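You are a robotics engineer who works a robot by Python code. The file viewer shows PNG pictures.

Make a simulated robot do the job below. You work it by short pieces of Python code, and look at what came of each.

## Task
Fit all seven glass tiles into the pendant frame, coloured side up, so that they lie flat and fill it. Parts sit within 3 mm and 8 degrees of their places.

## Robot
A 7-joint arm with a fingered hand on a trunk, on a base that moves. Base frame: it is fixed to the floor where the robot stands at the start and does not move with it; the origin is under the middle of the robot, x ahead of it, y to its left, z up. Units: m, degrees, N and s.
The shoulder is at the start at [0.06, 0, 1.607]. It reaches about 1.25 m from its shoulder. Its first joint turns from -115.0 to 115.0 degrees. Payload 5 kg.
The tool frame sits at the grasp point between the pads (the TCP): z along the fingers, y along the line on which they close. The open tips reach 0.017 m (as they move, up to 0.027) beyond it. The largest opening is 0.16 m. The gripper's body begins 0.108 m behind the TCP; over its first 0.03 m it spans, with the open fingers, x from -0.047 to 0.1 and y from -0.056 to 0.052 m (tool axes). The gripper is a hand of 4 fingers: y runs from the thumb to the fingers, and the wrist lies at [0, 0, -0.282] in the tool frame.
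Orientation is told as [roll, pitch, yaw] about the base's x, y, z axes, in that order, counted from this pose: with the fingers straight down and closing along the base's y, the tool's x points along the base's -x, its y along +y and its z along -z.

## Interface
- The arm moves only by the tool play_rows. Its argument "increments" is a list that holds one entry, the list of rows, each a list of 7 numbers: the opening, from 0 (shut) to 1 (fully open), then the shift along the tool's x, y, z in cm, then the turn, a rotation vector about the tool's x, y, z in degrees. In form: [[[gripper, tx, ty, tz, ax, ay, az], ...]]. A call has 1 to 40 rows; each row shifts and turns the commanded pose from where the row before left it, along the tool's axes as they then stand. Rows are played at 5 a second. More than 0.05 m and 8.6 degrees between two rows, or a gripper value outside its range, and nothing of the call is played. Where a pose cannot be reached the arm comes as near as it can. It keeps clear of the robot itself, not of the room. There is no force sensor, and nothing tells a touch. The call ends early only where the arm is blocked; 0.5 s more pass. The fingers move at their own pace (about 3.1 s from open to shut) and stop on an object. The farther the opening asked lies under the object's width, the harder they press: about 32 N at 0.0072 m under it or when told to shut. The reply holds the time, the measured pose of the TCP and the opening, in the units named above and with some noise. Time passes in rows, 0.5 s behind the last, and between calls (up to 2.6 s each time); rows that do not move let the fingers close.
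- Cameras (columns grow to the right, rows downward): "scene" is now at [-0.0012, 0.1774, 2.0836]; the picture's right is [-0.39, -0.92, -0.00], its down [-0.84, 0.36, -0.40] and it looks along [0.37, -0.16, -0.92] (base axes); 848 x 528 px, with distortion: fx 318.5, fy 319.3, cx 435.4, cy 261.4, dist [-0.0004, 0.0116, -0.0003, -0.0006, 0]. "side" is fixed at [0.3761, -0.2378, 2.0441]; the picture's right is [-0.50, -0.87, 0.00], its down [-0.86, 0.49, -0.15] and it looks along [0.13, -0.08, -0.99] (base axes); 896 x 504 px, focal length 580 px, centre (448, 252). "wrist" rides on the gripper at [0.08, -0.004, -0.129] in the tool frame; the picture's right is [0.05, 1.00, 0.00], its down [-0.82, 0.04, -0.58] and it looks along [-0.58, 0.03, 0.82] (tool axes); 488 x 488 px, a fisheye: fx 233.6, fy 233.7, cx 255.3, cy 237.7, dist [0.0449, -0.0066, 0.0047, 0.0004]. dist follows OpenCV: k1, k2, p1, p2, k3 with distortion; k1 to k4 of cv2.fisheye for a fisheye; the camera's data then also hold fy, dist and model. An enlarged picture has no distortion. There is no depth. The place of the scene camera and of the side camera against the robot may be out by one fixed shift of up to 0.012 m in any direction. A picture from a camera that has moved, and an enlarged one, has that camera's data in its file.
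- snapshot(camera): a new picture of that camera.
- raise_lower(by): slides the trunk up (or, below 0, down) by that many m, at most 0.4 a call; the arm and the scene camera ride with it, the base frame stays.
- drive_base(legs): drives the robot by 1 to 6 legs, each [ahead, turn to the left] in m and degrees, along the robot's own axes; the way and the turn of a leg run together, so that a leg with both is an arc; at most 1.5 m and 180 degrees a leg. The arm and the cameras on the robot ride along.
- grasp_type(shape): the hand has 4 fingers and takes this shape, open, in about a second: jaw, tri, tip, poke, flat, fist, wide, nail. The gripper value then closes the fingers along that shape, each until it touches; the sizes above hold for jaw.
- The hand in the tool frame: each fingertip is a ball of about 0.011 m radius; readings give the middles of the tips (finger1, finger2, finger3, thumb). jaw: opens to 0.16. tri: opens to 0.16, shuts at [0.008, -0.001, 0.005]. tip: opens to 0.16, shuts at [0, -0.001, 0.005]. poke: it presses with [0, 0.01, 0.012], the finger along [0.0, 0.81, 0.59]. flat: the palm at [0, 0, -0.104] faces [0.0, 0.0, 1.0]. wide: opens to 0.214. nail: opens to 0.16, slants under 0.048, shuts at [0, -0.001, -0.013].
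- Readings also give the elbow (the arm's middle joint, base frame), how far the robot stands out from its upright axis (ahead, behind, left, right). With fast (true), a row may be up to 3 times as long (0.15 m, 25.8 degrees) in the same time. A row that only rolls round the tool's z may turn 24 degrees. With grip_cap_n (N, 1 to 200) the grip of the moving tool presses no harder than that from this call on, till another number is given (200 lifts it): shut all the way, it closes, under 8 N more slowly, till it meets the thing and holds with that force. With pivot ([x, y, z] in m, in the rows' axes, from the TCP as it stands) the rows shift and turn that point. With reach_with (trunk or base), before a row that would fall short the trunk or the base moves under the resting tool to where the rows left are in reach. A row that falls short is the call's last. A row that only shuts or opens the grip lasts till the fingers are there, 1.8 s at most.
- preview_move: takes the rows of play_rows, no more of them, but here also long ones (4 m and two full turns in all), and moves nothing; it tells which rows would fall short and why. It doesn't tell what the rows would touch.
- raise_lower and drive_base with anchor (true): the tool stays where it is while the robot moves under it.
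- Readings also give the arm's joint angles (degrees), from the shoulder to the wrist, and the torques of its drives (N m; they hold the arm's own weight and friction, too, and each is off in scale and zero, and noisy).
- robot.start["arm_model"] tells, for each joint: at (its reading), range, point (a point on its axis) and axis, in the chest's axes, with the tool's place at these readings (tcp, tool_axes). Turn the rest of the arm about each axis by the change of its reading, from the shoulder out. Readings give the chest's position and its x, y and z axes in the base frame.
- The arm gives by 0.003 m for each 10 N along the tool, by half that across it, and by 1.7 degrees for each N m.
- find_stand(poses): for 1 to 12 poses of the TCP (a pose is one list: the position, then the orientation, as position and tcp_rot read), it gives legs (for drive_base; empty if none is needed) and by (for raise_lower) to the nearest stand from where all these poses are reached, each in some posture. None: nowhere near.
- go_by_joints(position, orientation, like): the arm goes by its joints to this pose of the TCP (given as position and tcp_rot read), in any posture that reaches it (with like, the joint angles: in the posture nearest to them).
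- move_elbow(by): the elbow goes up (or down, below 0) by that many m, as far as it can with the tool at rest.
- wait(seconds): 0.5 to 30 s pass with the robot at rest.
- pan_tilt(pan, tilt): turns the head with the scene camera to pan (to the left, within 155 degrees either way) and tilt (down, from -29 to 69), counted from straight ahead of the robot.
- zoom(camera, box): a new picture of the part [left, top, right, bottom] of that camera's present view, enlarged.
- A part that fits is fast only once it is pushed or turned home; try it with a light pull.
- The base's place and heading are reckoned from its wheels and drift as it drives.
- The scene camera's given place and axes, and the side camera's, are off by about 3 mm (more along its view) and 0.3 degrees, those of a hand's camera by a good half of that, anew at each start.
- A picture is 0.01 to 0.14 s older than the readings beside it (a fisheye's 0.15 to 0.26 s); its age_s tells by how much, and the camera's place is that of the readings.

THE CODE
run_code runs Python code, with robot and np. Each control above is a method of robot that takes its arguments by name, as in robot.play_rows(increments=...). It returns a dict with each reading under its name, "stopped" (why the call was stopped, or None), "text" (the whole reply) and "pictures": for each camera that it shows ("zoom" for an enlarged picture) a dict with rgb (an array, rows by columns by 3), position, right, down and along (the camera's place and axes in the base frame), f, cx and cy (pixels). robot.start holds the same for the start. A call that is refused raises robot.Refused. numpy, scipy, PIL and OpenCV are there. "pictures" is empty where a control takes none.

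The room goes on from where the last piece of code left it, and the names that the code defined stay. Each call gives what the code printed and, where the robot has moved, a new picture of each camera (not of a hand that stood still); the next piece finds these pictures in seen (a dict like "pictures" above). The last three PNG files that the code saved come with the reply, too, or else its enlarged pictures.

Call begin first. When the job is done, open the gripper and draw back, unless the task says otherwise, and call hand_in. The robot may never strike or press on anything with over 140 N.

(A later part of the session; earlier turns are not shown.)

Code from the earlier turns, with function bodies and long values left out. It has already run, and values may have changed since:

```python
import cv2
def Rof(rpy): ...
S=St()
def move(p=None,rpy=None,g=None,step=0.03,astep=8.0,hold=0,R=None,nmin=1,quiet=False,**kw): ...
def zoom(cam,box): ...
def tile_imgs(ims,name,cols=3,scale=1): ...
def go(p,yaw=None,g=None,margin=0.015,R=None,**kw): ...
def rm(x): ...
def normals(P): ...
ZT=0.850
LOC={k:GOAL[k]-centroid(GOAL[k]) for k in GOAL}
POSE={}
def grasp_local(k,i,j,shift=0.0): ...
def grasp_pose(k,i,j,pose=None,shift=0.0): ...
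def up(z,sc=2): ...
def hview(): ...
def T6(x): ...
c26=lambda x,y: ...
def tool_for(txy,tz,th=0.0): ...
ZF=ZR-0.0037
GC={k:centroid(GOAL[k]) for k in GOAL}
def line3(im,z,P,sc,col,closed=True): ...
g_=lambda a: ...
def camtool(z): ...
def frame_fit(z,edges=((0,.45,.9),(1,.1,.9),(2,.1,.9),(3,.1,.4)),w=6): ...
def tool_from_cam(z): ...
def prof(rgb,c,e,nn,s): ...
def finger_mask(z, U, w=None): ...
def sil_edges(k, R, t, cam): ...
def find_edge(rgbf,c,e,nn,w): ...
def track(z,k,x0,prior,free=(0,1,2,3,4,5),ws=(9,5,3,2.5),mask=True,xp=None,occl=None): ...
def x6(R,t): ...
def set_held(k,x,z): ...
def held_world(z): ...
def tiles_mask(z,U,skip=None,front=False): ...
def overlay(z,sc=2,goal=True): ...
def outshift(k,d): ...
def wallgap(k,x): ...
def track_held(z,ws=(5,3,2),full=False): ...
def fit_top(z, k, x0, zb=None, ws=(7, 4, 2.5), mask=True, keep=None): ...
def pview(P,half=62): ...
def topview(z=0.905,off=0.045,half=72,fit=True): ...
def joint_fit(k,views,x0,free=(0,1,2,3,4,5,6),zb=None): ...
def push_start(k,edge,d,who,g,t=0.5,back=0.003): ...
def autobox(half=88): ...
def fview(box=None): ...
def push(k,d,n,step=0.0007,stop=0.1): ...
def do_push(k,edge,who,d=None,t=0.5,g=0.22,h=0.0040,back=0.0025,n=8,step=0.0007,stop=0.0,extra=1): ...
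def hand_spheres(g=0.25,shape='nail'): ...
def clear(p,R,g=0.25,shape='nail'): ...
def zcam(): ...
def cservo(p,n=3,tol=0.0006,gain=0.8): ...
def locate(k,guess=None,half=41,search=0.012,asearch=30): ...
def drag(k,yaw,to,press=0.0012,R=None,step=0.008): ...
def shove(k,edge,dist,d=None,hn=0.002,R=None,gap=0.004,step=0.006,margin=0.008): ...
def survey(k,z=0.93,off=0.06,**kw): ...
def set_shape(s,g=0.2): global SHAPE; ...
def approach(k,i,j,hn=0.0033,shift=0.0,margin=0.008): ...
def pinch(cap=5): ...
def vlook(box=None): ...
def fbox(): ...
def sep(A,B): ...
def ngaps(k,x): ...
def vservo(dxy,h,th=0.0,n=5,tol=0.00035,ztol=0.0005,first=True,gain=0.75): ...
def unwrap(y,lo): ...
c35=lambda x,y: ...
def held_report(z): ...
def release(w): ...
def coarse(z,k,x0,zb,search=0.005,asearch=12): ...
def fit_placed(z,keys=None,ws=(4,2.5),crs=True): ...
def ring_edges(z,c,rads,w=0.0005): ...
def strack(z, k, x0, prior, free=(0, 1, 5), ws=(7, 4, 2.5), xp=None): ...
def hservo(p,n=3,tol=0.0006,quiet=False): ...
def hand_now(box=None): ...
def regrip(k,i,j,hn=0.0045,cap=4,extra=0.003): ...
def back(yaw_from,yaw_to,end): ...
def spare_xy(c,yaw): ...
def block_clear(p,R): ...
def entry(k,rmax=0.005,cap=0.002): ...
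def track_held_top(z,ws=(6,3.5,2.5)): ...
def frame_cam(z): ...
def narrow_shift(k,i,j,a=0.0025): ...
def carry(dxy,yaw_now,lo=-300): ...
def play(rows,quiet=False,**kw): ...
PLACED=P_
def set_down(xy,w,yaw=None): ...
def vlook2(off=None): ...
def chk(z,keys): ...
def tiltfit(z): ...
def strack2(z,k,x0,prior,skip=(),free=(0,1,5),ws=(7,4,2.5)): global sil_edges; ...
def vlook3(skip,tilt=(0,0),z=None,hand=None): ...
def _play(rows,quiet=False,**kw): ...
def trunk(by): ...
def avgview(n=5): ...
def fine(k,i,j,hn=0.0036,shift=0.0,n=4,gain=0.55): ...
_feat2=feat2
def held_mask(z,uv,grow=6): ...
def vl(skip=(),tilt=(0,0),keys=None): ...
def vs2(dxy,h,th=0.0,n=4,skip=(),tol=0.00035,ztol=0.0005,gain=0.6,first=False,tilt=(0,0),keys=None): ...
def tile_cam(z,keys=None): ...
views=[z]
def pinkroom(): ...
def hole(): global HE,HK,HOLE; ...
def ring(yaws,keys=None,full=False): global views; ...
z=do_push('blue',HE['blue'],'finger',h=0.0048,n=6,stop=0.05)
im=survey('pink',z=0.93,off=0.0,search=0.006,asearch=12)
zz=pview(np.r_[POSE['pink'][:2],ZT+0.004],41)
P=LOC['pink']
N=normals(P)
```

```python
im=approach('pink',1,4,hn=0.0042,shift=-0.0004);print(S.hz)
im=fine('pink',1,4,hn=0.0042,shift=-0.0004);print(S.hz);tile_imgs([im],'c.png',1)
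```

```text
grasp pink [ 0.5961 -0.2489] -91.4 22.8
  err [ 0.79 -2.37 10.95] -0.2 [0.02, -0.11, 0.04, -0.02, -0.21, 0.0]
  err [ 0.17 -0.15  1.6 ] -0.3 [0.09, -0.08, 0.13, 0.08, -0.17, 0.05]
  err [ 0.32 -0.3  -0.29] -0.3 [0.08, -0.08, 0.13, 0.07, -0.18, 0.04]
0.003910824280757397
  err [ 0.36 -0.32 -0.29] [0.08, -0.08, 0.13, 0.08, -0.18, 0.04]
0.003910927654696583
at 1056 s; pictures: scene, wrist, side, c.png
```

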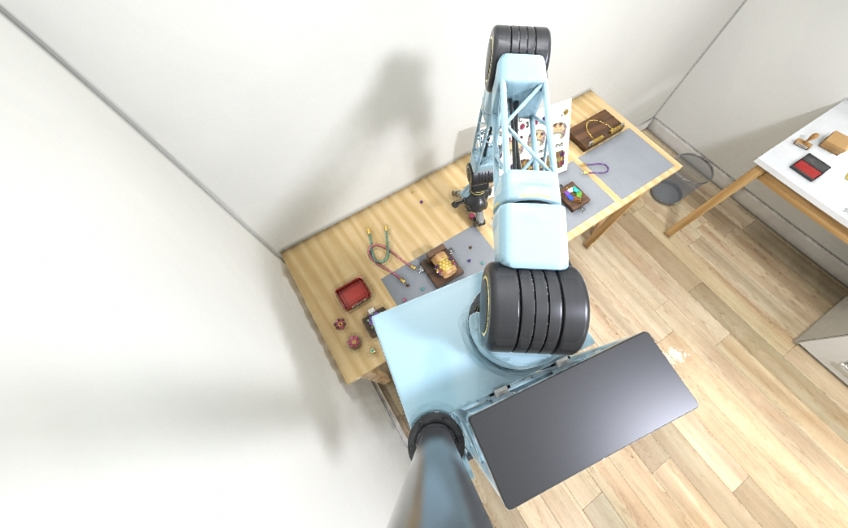

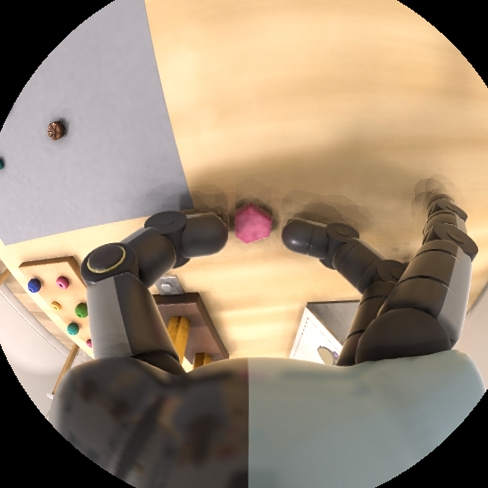

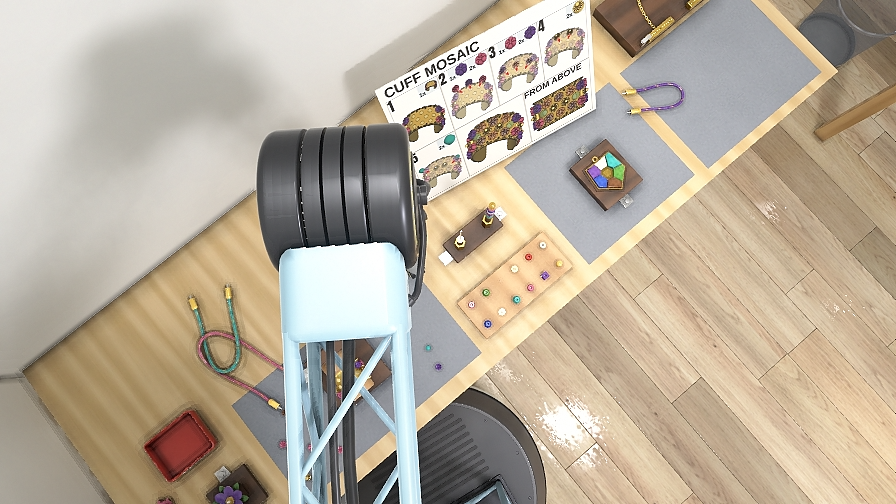

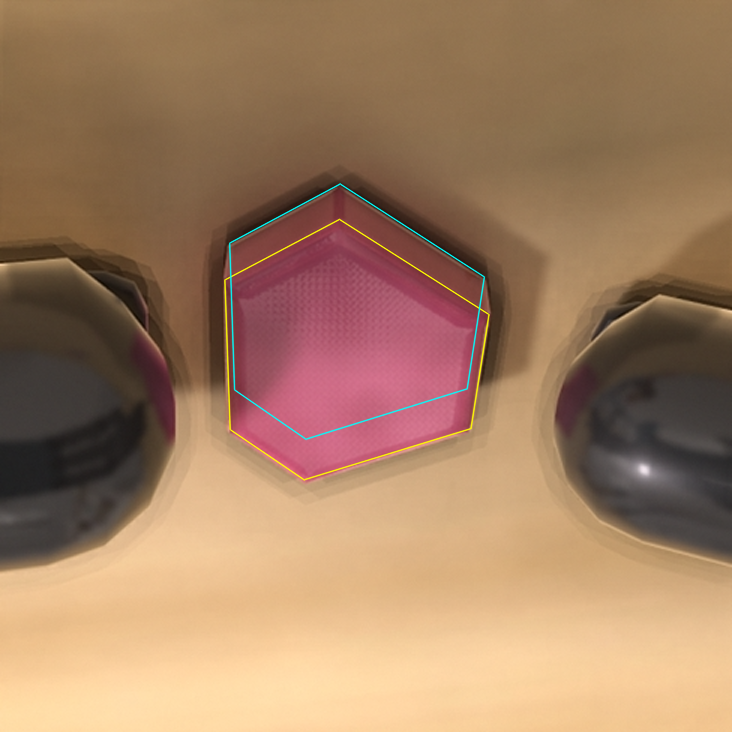

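```python
pinch()
```

```text
g 0.1486880225244079 w 0.0238 [[0.0303, 0.1239, -0.0149], [0.0, 0.0219, -0.0119], [-0.03, 0.1237, -0.0142], [0.0, -0.0251, -0.014]] t 1057.9
g 0.11743802252440791 w 0.0191 [[0.0296, 0.1235, -0.0142], [0.0005, 0.0198, -0.011], [-0.0301, 0.1182, -0.0084], [0.0001, -0.0214, -0.0141]] t 1059.0
g 0.08618802252440791 w 0.0152 [[0.0292, 0.1104, -0.0044], [0.0008, 0.0185, -0.0123], [-0.0298, 0.1117, -0.0039], [0.0001, -0.0216, -0.0141]] t 1060.3
g 0.06118802252440791 w 0.0152 [[0.0303, 0.1062, -0.0005], [0.0008, 0.0185, -0.0123], [-0.0292, 0.1043, -0.0011], [0.0001, -0.0216, -0.0141]] t 1061.1
held [ 0.29 -1.66  4.64] [  0.3   0.3 177.6] q 0.1 82 w 0.0152 hz0 3.91
held [ 0.07 -1.57  4.82] [  1.1   0.8 177.9] q 0.23 79 w 0.0152 hz0 3.91
held [ 0.05 -1.56  4.85] [  1.1   0.8 177.9] q 0.23 79 w 0.0152 hz0 3.91
at 1067 s; pictures: scene, wrist, side, a.png
```

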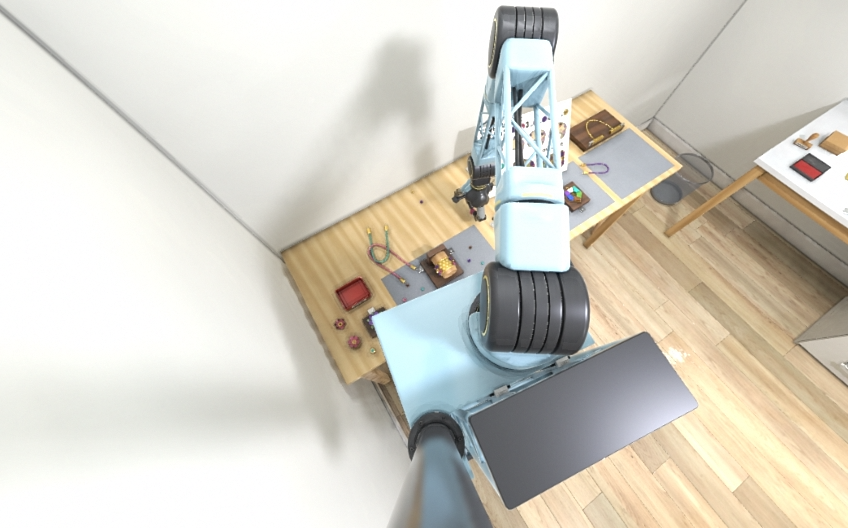

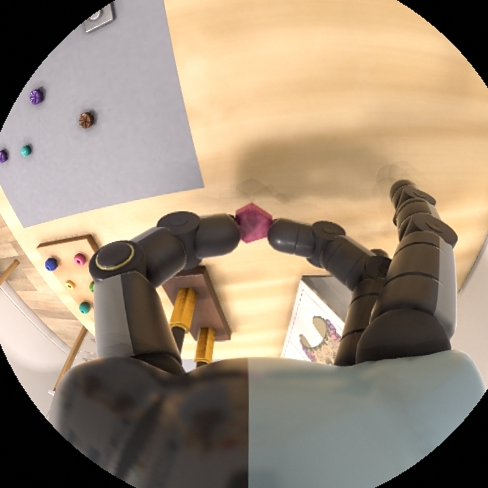

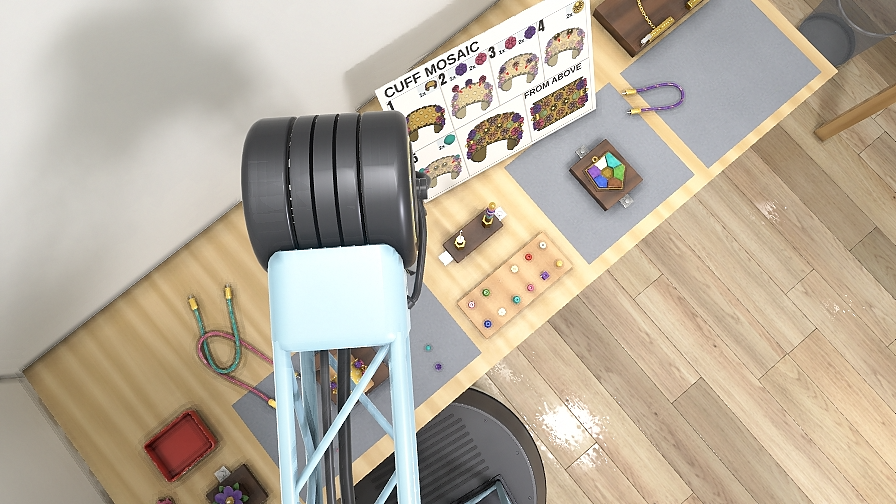

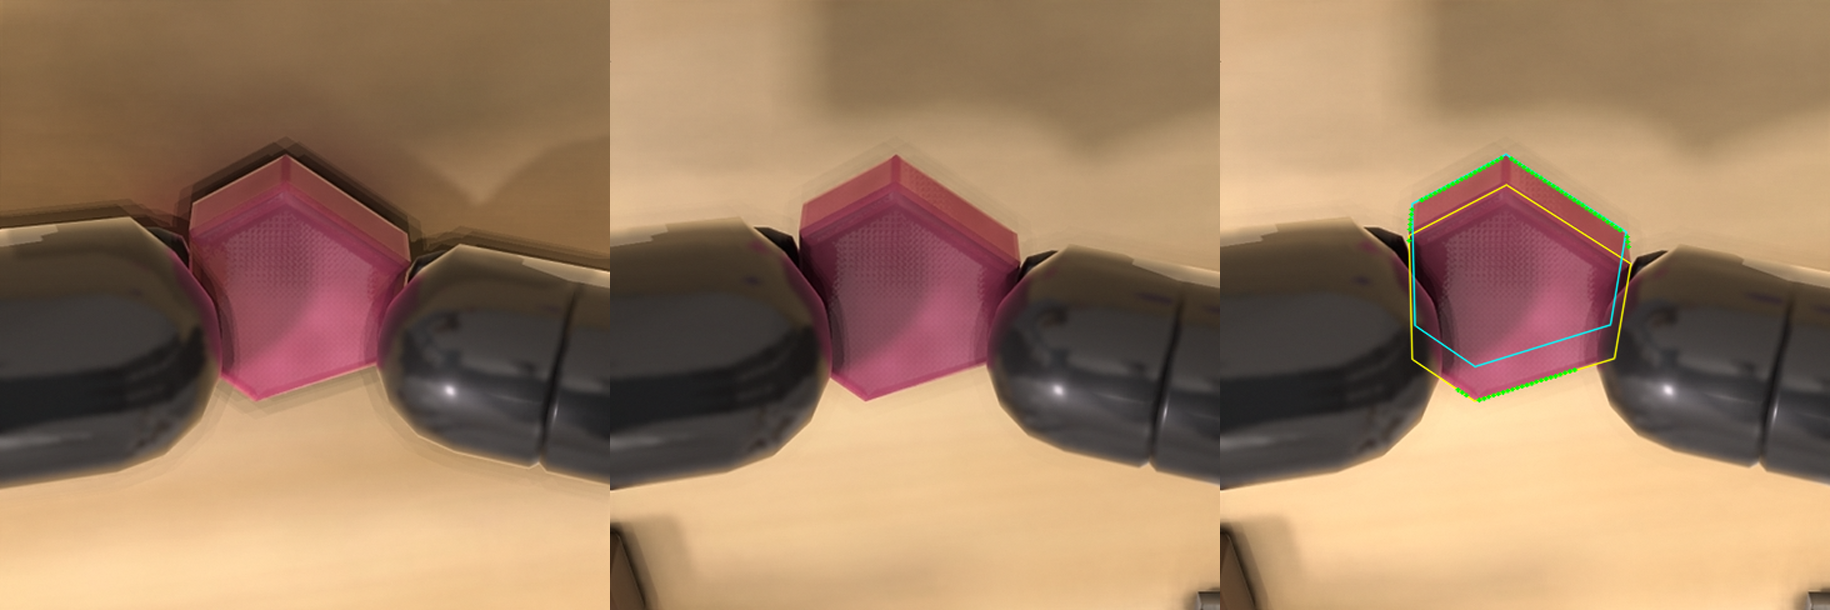

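```python
x,e=track_held_top(S.h);print(S.held[2]*1e3,e);href=S.h
go([0.585,-0.225,0.93],step=0.012,quiet=True,margin=0.008)
carry(np.array([-0.0002,0]),-91.4)
h=hview();x,e=track_held_top(h,ws=(8,4,2.5));print(S.held[2]*1e3,e,h['w']);tiltfit(h)
tile_imgs([up(href,2),overlay(h,2)],'c.png',2)
```

```text
[ 0.392  -1.5592  3.8991] (0.27, 85)
place yaw -268.8
  w 0.0145  w 0.0146  w 0.0144t 1083.6 pos [0.5064, -0.6892, 0.9063] rot [0.0, 0.1, 91.5] w 0.0144 stop None | cmd [ 0.5046 -0.6884  0.9073] [-0.   0.  91.2]
[ 0.8169 -1.1814  3.9147] (0.38, 83) 0.0144
tiltfit d [ 1.44 -0.89] [-3.5 -5.1 -0.8] corner h [31.2 31.7 30.7 29.7 28.8 29.5] 0.24
at 1084 s; pictures: scene, wrist, side, c.png
```

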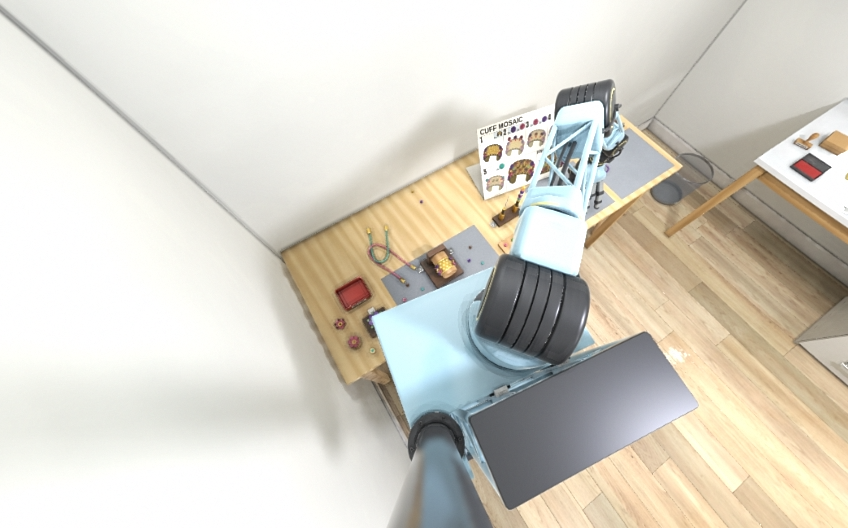

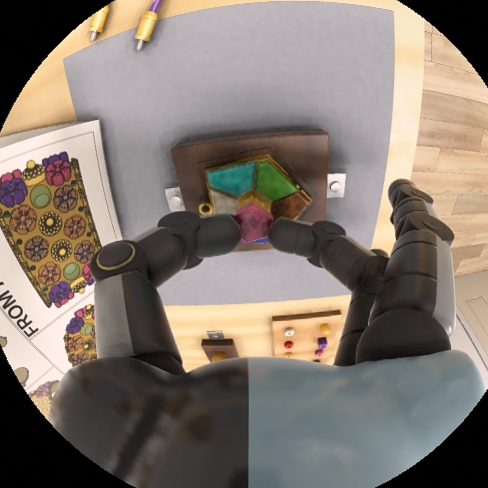

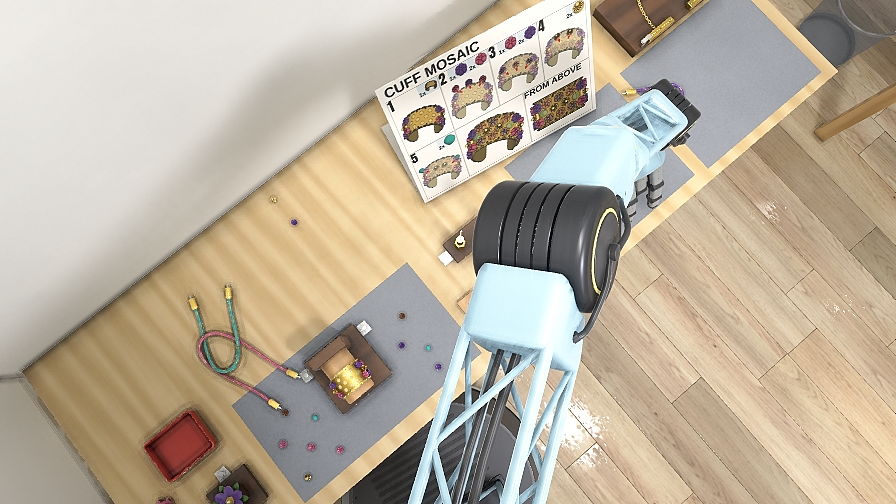

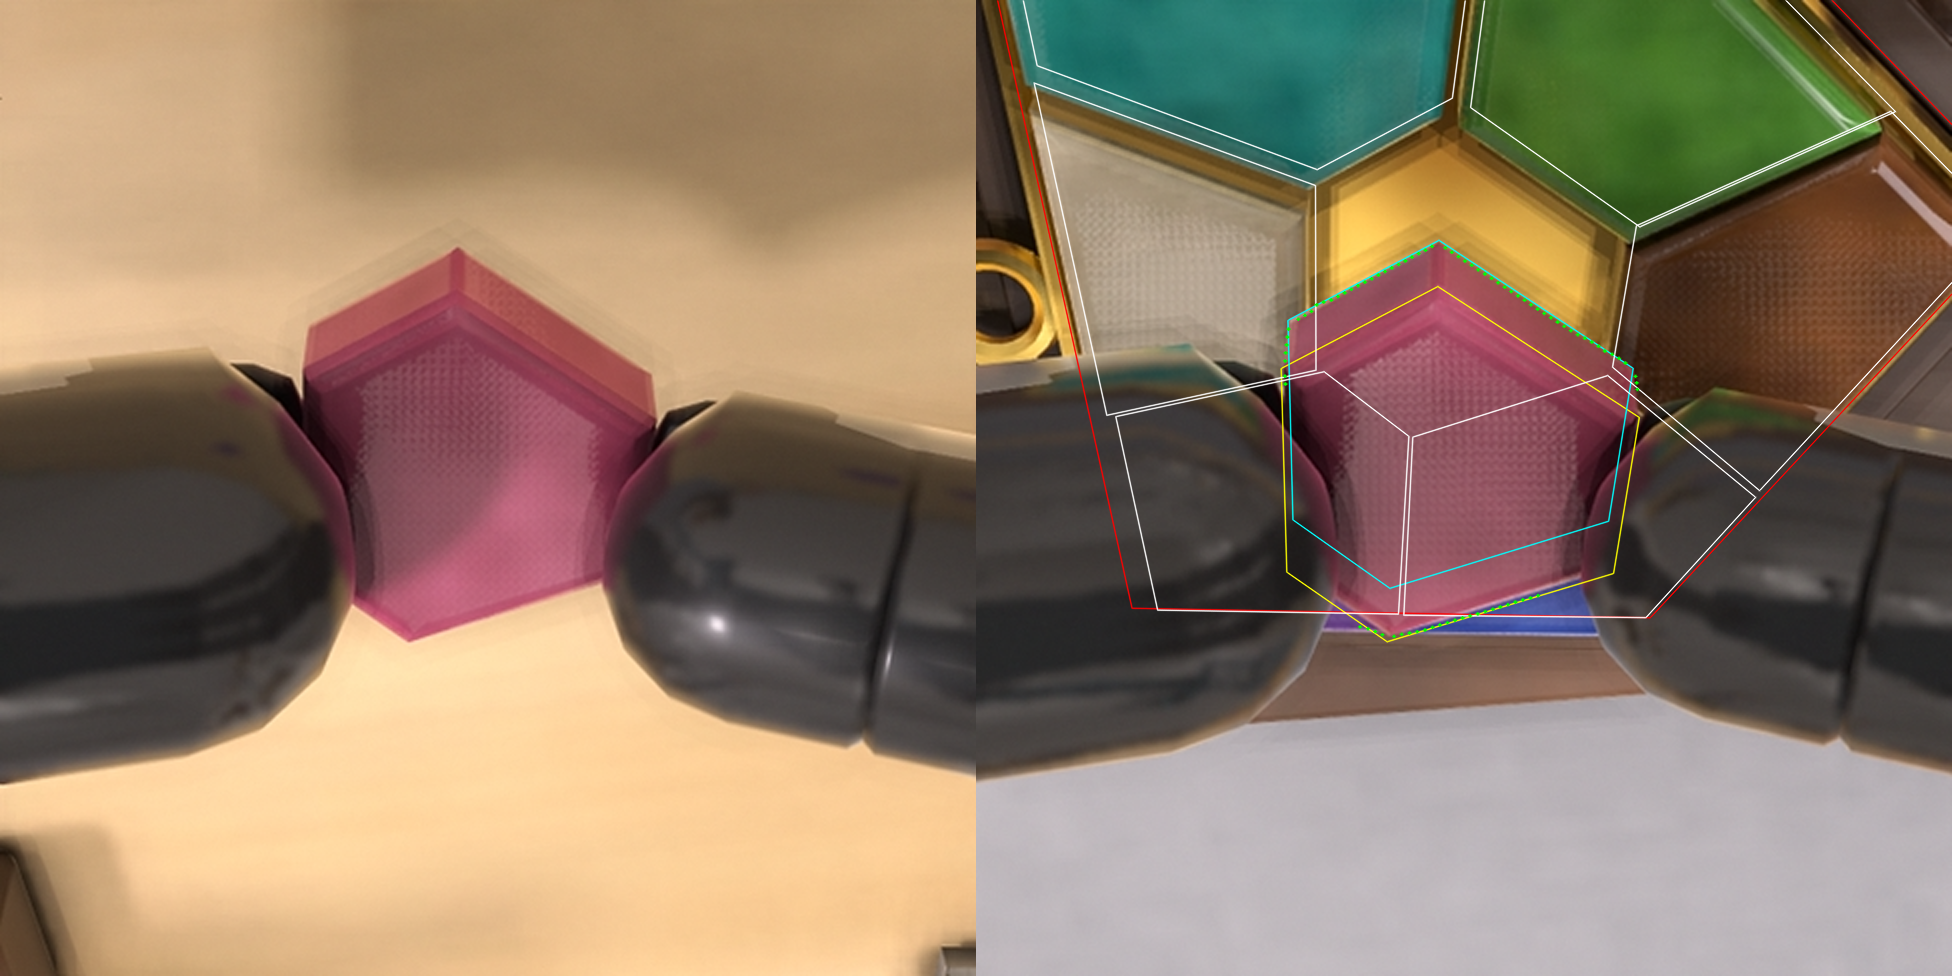

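```python
def chroma(rgb):
    a=np.log(cv2.GaussianBlur(rgb.astype(np.float32),(0,0),0.6)+10);return np.dstack([a[...,0]-a[...,1],a[...,2]-a[...,1]])
cc=chroma(h['rgb']);print(cc[230,240],cc[140,240],cc[300,220],cc[200,190],cc[310,280],cc[312,185],cc[150,400],cc[100,240])
def feat2(rgb,k):
    if k=='pink':
        c=chroma(rgb);return -100*np.minimum(np.hypot(c[...,0]-0.7,(c[...,1]-0.25)*0.9),1.0)
    return _feat2(rgb,k)
KEYS=['teal','green','blue','purple'];S.ycam=np.array([-0.001,-0.0012,0,0])
zt=tile_cam(fview(fbox()),KEYS);x=vlook3((),z=zt);x=vlook3((),z=zt);tiltfit(zt)
f=feat2(zt['rgb'],'pink');tile_imgs([overlay(zt,2),cv2.resize(np.dstack([255+f*2.5]*3).clip(0,255).astype(np.uint8),None,fx=2,fy=2)],'c.png',2)
```

```text
[0.4726 0.1079] [0.6505 0.091 ] [0.5581 0.1579] [0.4549 0.1068] [-0.1595  0.5048] [0.4257 0.6654] [ 0.436  -0.4031] [ 0.2843 -0.7963]
tile d [ 0.22 -1.79] h 29.21 th 0.9 gaps [] {'purple': 1.68, 'green': -0.85, 'brown': 0.99, 'blue': 2.52, 'teal': -0.91, 'cream': 0.23} | hand [ 0.8 -1.2  3.9] w 0.0144 0.47 62 (112, 125, 0.28, [-0.57, -1.19, -1.11])
tile d [ 0.22 -1.79] h 29.21 th 0.9 gaps [] {'purple': 1.68, 'green': -0.85, 'brown': 0.99, 'blue': 2.52, 'teal': -0.91, 'cream': 0.23} | hand [ 0.8 -1.2  3.9] w 0.0144 0.48 62 (112, 125, 0.28, [-0.57, -1.19, -1.11])
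tiltfit d [-0.01 -2.1 ] [-3.8  2.   1.9] corner h [30.1 29.3 28.3 28.2 29.2 30. ] 0.24
at 1085 s; pictures: scene, wrist, side, c.png
```

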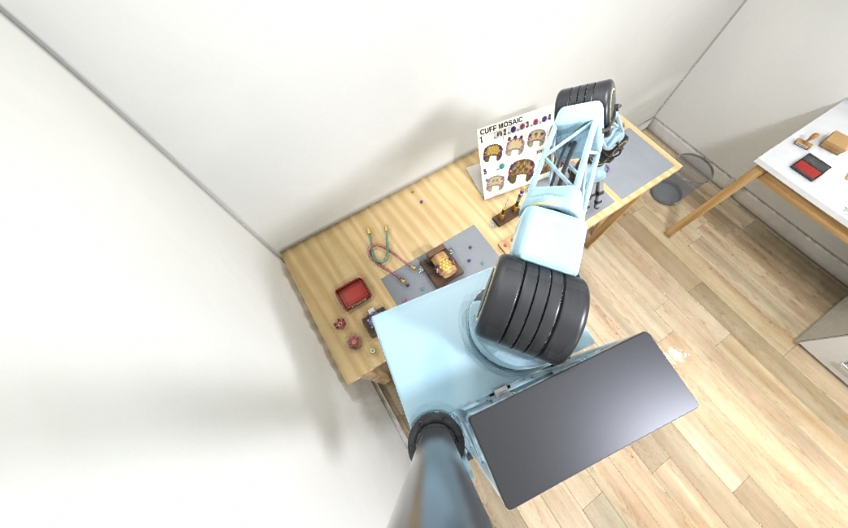

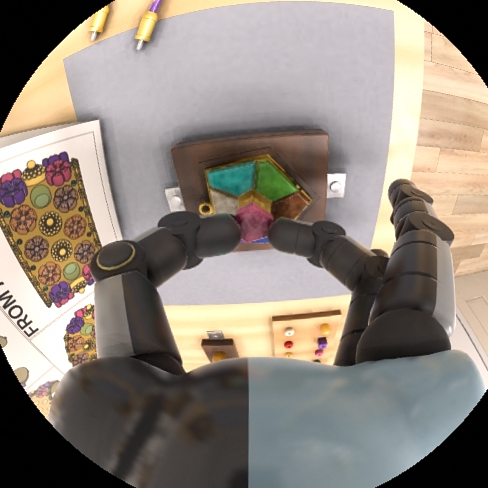

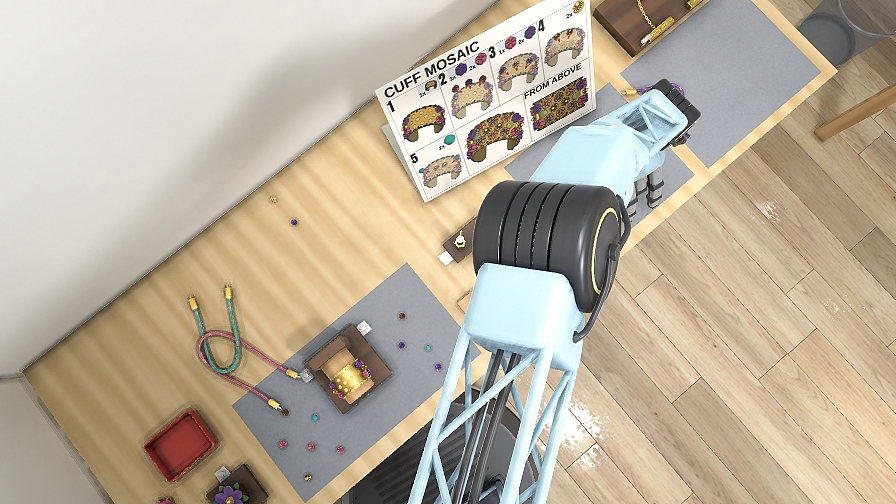

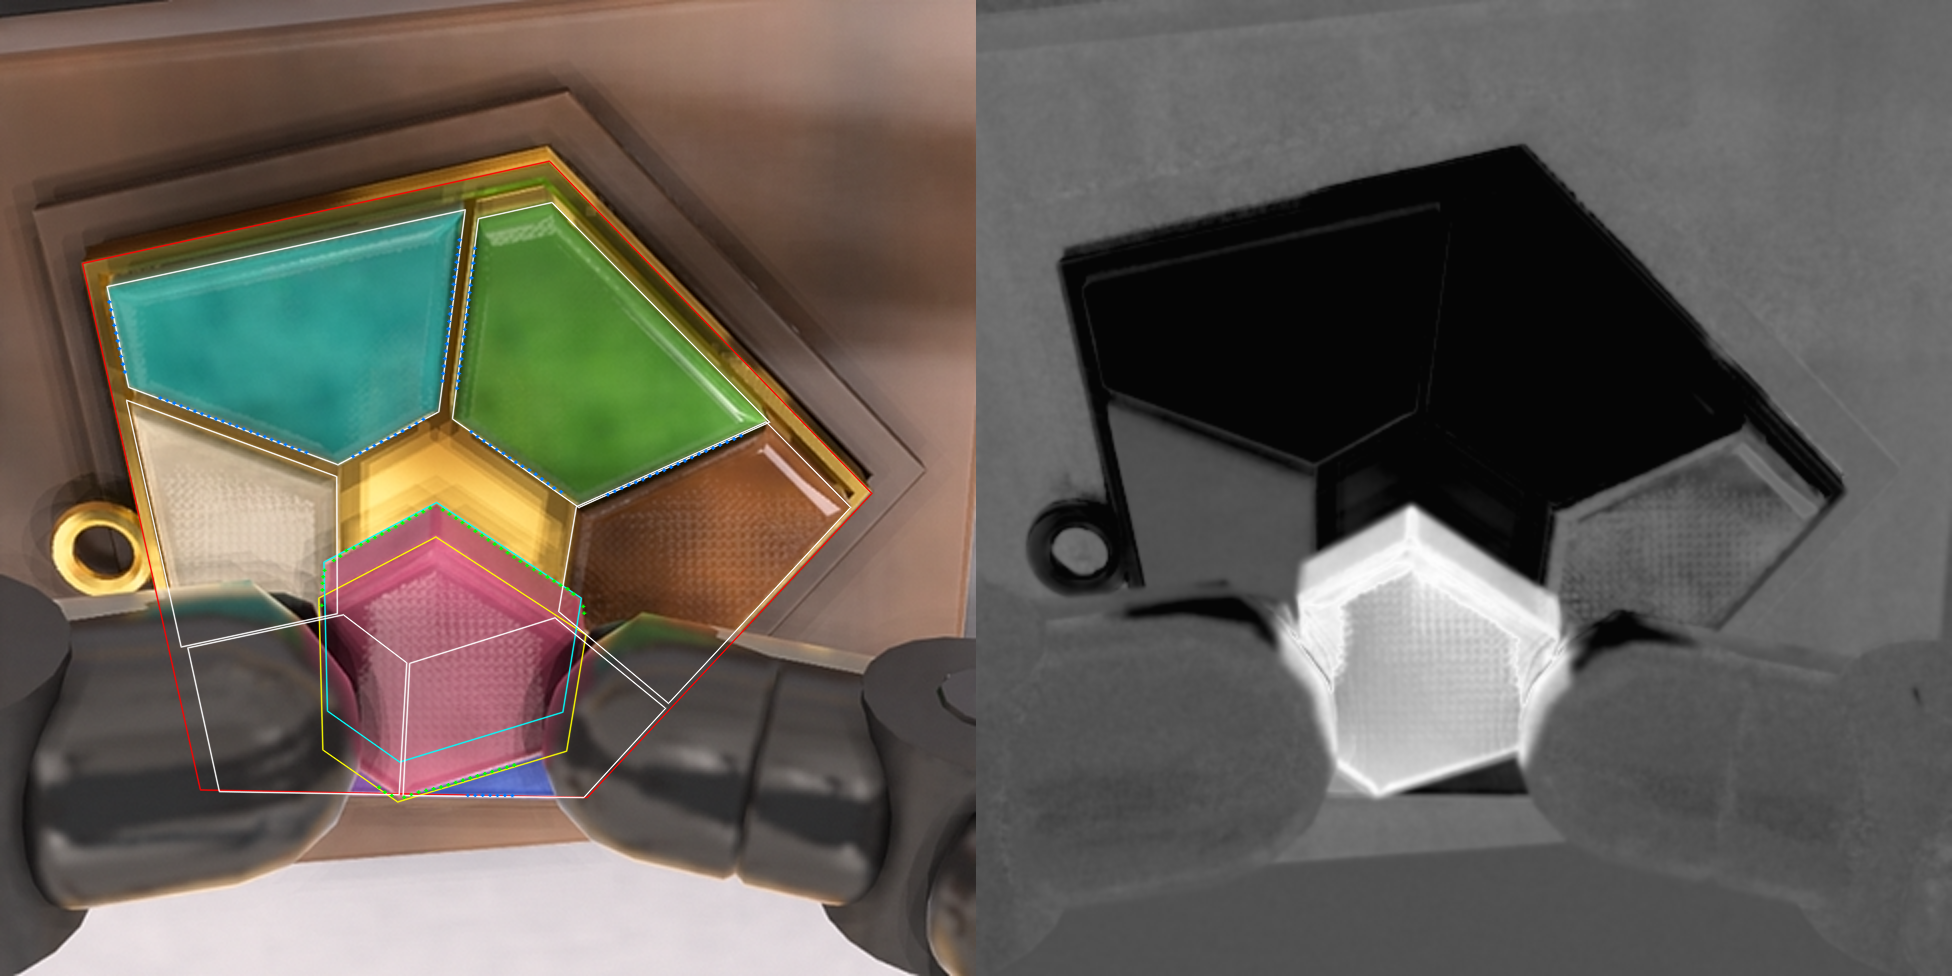

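```python
D0=np.array([-0.0002,0.0])
x=vs2(D0,0.017,n=1,keys=KEYS)
x=vs2(D0,0.0100,n=5,keys=KEYS,tol=0.0003,ztol=0.0007)
tile_imgs([overlay(S.z,2),up(S.z,2)],'c.png',2)
```

```text
tile d [ 0.06 -0.13] h 18.77 th 0.1 gaps [] {'purple': 0.48, 'green': 0.53, 'brown': 0.86, 'blue': 0.92, 'teal': 0.64, 'cream': 0.4} | hand [ 1.  -1.3  3.9] w 0.0144 0.17 57 (126, 136, 0.26, [-1.33, -0.4, -0.72])
tile d [-0.23 -0.82] h 10.62 th -0.2 gaps [] {'purple': 1.17, 'green': -0.25, 'brown': 0.56, 'blue': 1.39, 'teal': 0.24, 'cream': 0.67} | hand [ 1.  -1.3  3.9] w 0.0144 0.16 56 (126, 155, 0.32, [-0.99, -0.6, 0.28])
tile d [-0.9  -0.57] h 10.28 th -0.3 gaps [] {'purple': 1.38, 'green': -0.41, 'brown': -0.13, 'blue': 0.88, 'teal': 0.82, 'cream': 1.33} | hand [ 0.9 -1.3  3.9] w 0.0144 0.13 55 (138, 145, 0.21, [-1.68, -0.97, 0.75])
tile d [-0.53  0.14] h 9.83 th -0.3 gaps [] {'purple': 0.59, 'green': 0.39, 'brown': 0.21, 'blue': 0.38, 'teal': 1.21, 'cream': 0.93} | hand [ 0.9 -1.2  3.9] w 0.0144 0.17 55 (134, 152, 0.34, [-0.85, -0.16, -0.23])
tile d [-0.48  0.02] h 10.08 th -0.4 gaps [] {'purple': 0.64, 'green': 0.31, 'brown': 0.27, 'blue': 0.5, 'teal': 1.07, 'cream': 0.87} | hand [ 1.  -1.3  3.9] w 0.0144 0.17 56 (127, 152, 0.36, [-0.83, -0.13, 0.01])
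at 1091 s; pictures: scene, wrist, side, c.png
```

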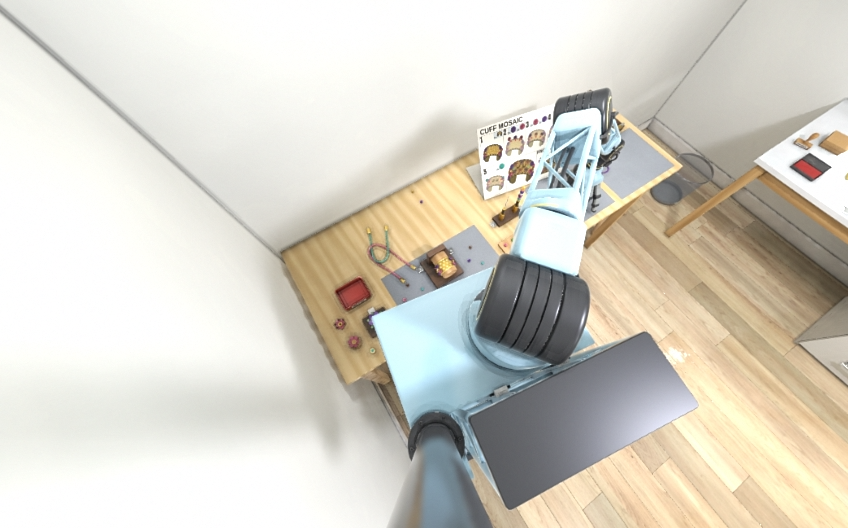

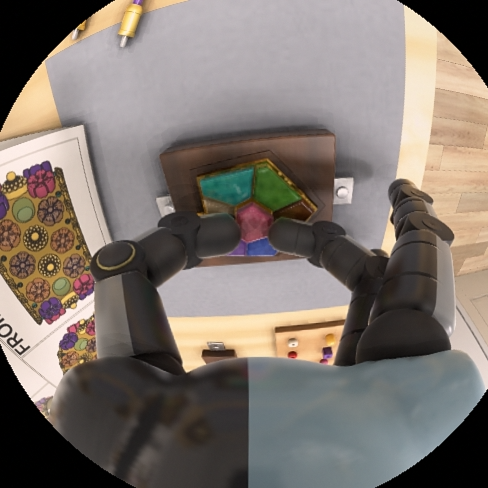

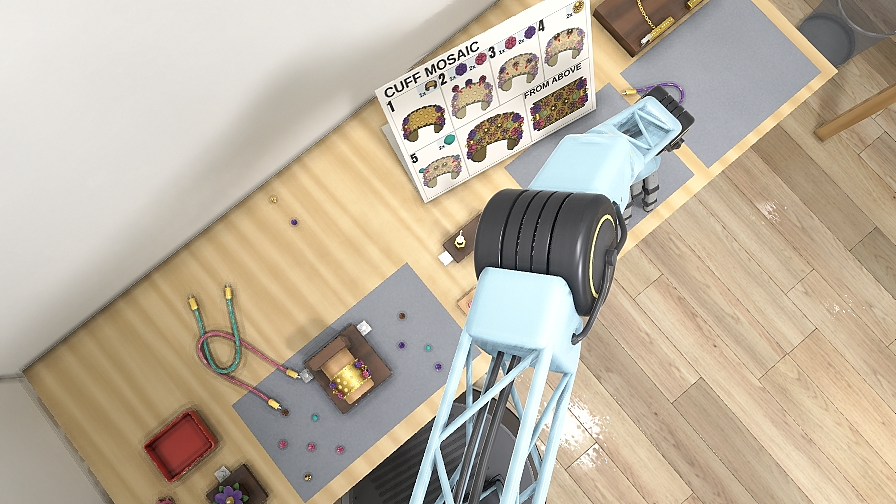

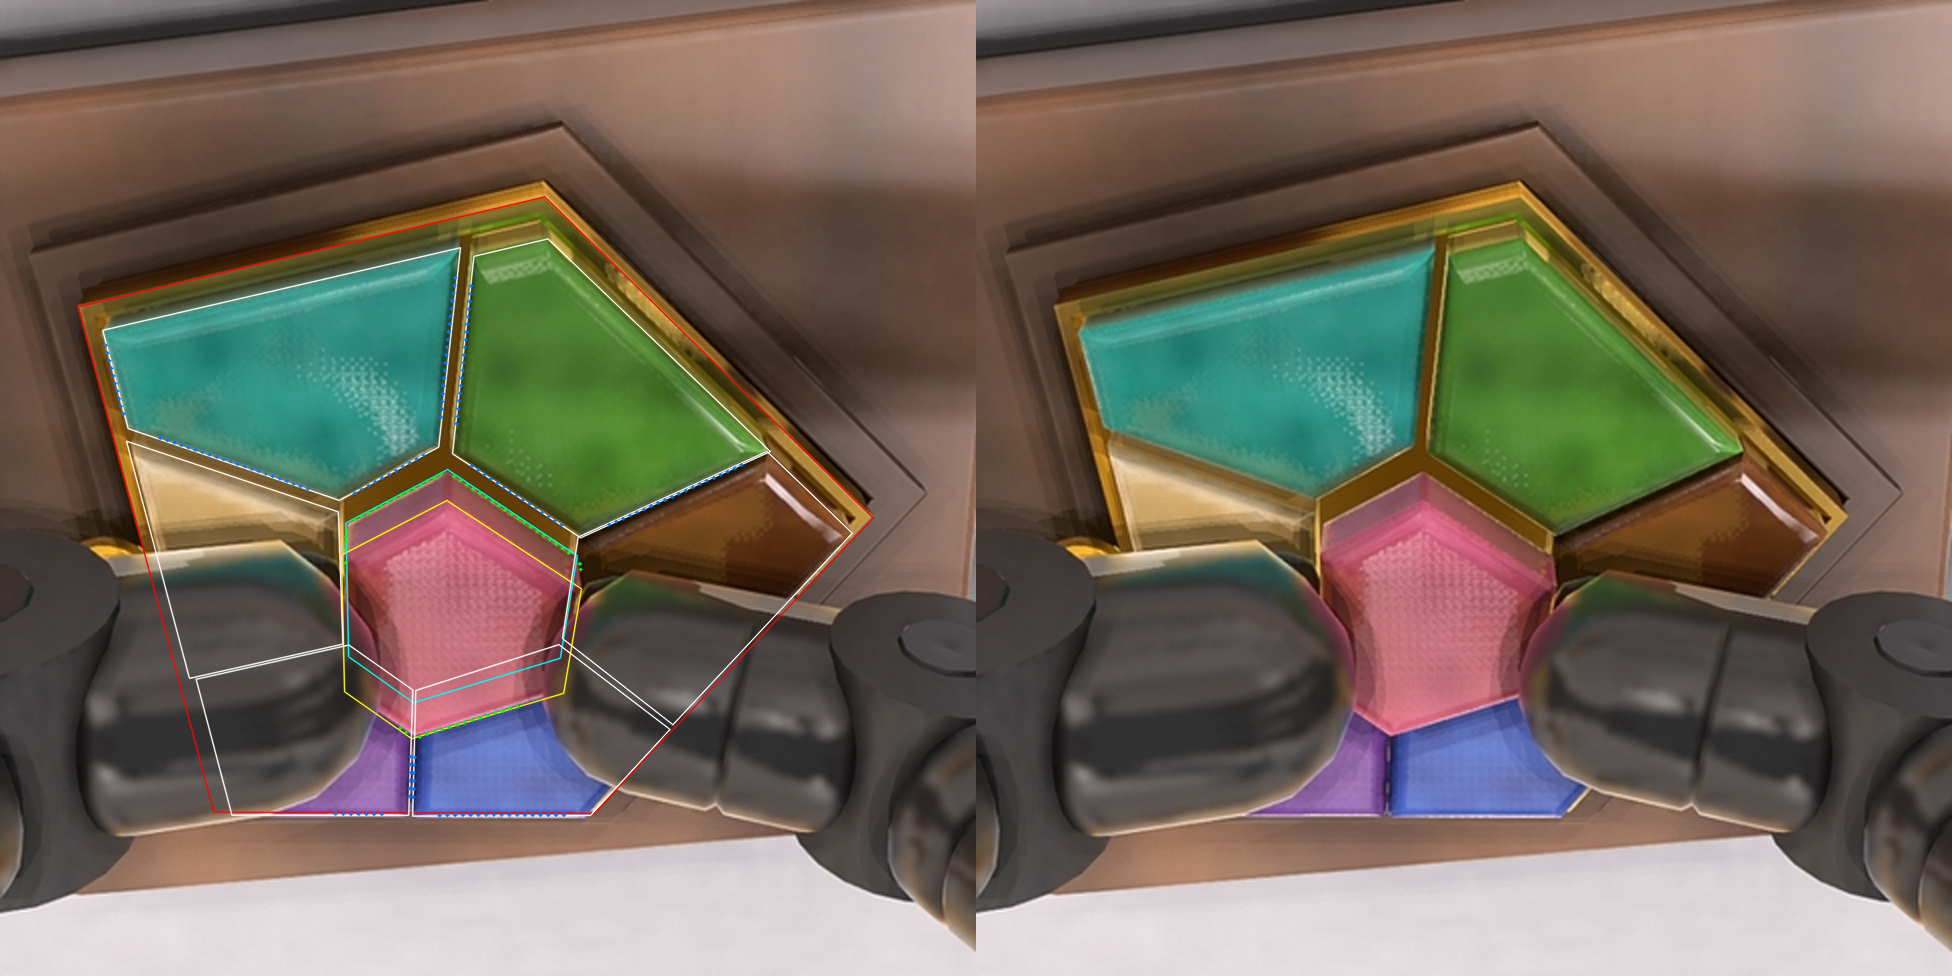

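```python
ims=[]
for i in range(8):
    g=ngaps('pink',x);h=x[2]-ZF
    if h<0.0062: break
    e=GC['pink']+D0-x[:2]
    dz=-min(0.0013,h-0.0055) if (min(g.values())>0.0 or h>0.0092) else 0
    move(S.p+np.r_[0.5*e,dz],hold=1,quiet=True);x=vl(skip=(0,5) if h+dz<0.0075 else (),keys=KEYS)
tile_imgs([overlay(S.z,2),up(S.z,2)],'c.png',2)
```

```text
tile d [0.   0.96] h 8.55 th -0.1 gaps [] {'purple': -0.37, 'green': 1.39, 'brown': 0.74, 'blue': -0.12, 'teal': 1.6, 'cream': 0.39} | hand [ 0.9 -1.2  3.9] w 0.0144 0.11 52 (141, 154, 0.25, [-1.71, -0.92, 0.07])
tile d [-0.27 -0.1 ] h 8.15 th -0.4 gaps [] {'purple': 0.6, 'green': 0.31, 'brown': 0.47, 'blue': 0.68, 'teal': 0.85, 'cream': 0.65} | hand [ 0.9 -1.2  3.9] w 0.0144 0.16 55 (123, 144, 0.3, [-1.25, 0.59, 0.69])
tile d [-0.59 -0.3 ] h 7.57 th -0.8 gaps [] {'purple': 0.92, 'green': -0.09, 'brown': 0.11, 'blue': 0.68, 'teal': 0.83, 'cream': 0.93} | hand [ 1.2 -0.9  3.9] w 0.0144 0.3 18 (123, 139, 0.33, [-1.32, 0.78, 0.41])
tile d [-0.18 -0.06] h 7.6 th -0.6 gaps [] {'purple': 0.5, 'green': 0.36, 'brown': 0.54, 'blue': 0.66, 'teal': 0.82, 'cream': 0.54} | hand [ 0.9 -1.3  3.9] w 0.0144 0.19 55 (123, 135, 0.35, [-1.31, 0.78, 0.44])
tile d [0.18 1.17] h 5.05 th -0.6 gaps [] {'purple': -0.7, 'green': 1.59, 'brown': 0.86, 'blue': -0.31, 'teal': 1.65, 'cream': 0.13} | hand [ 1.2 -1.   3.9] w 0.0144 0.22 18 (153, 156, 0.16, [-1.23, 0.1, -0.84])
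at 1096 s; pictures: scene, wrist, side, c.png
```

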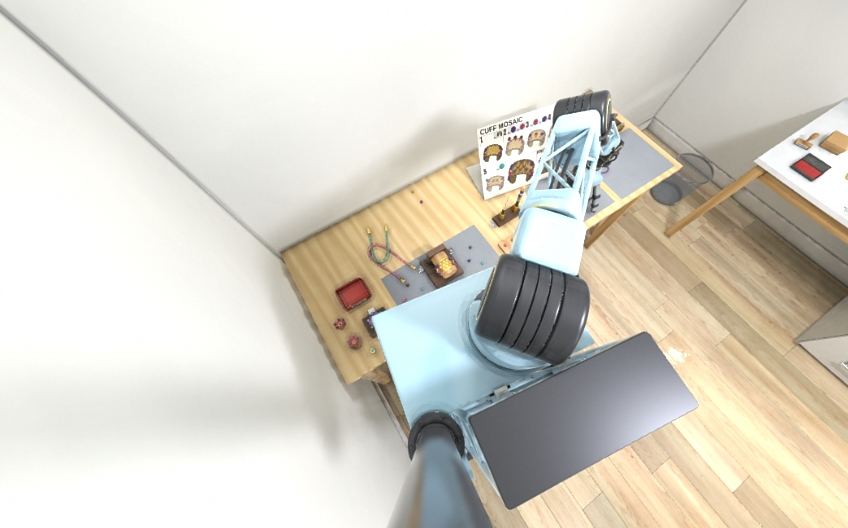

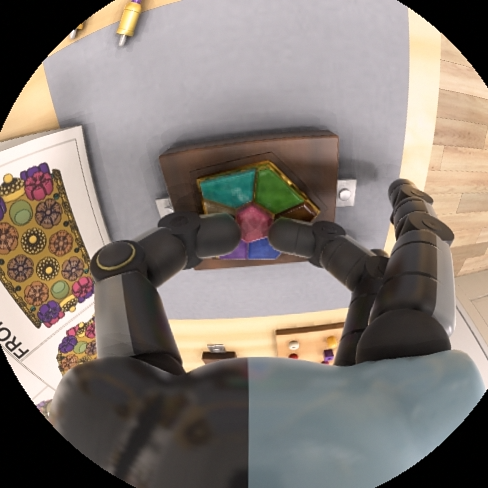

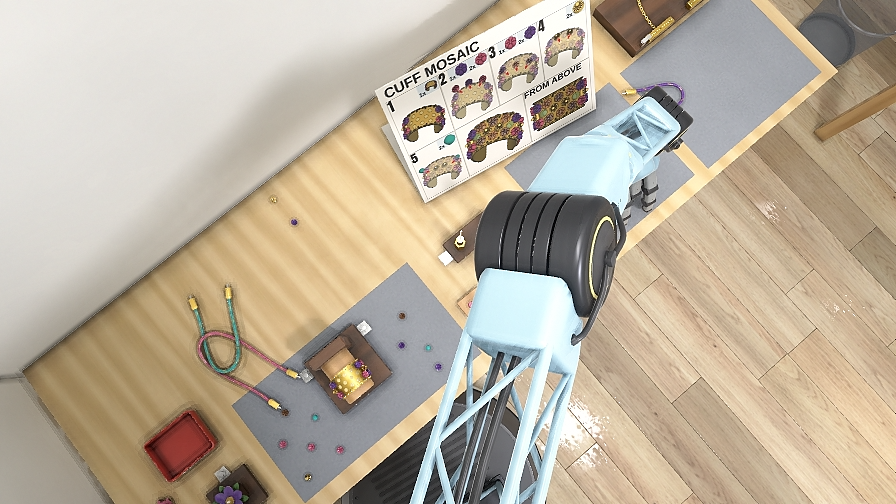

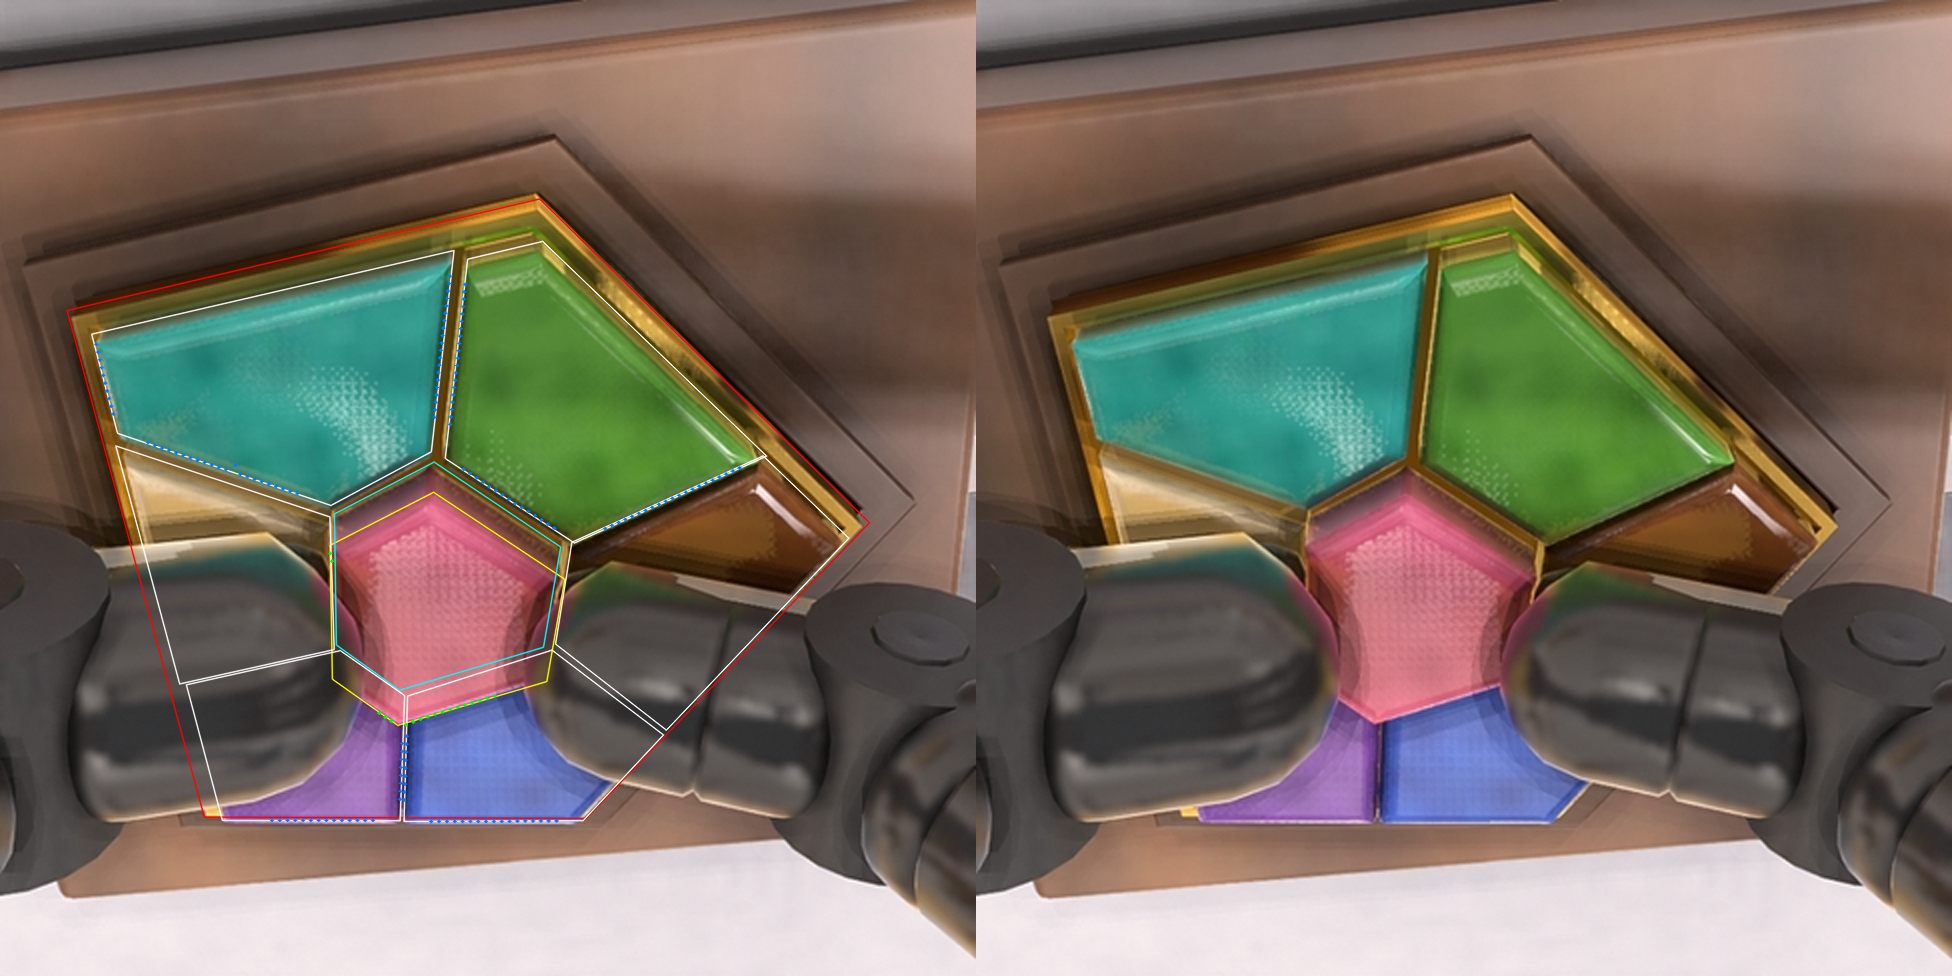

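```python
def both(skip):
    raw=fview(fbox());zf=frame_cam(raw);hold=S.held
    print('frame:',end=' ');xf=vlook3(skip,z=zf);S.held=hold
    zt=tile_cam(raw,KEYS);print('tiles:',end=' ');xt=vlook3(skip,z=zt);print('   raw h',round((tool_from_cam(raw)[0][2]-S.hz-ZF)*1e3,2),'cmd',round((S.p[2]-S.hz-ZF)*1e3,2),zf['fq']);return zf,zt,xt
move(S.p+[-0.0001,-0.0002,-0.0012],hold=1,quiet=True);zf,zt,x=both((0,5))
z1=zoom('wrist',[220,188,290,258])
tile_imgs([overlay(zf,2),up(z1,2)],'c.png',2)
```

```text
frame: tile d [0.83 0.42] h 4.85 th -0.1 gaps [] {'purple': -0.45, 'green': 1.38, 'brown': 1.58, 'blue': 0.7, 'teal': 0.7, 'cream': -0.42} | hand [ 1.1 -1.   3.9] w 0.0144 0.13 17 0.04
tiles: tile d [0.18 0.04] h 4.65 th -0.0 gaps [] {'purple': 0.26, 'green': 0.72, 'brown': 0.95, 'blue': 0.8, 'teal': 0.74, 'cream': 0.26} | hand [ 1.1 -1.   3.9] w 0.0144 0.13 17 (124, 145, 0.27, [-0.85, -0.67, -0.2])
   raw h 4.85 cmd 5.07 (array([0, 0, 6, 4, 0, 0]), 0.04, array([-0.34, -0.29, -0.  ]), 1.08)
at 1097 s; pictures: scene, wrist, side, c.png
```

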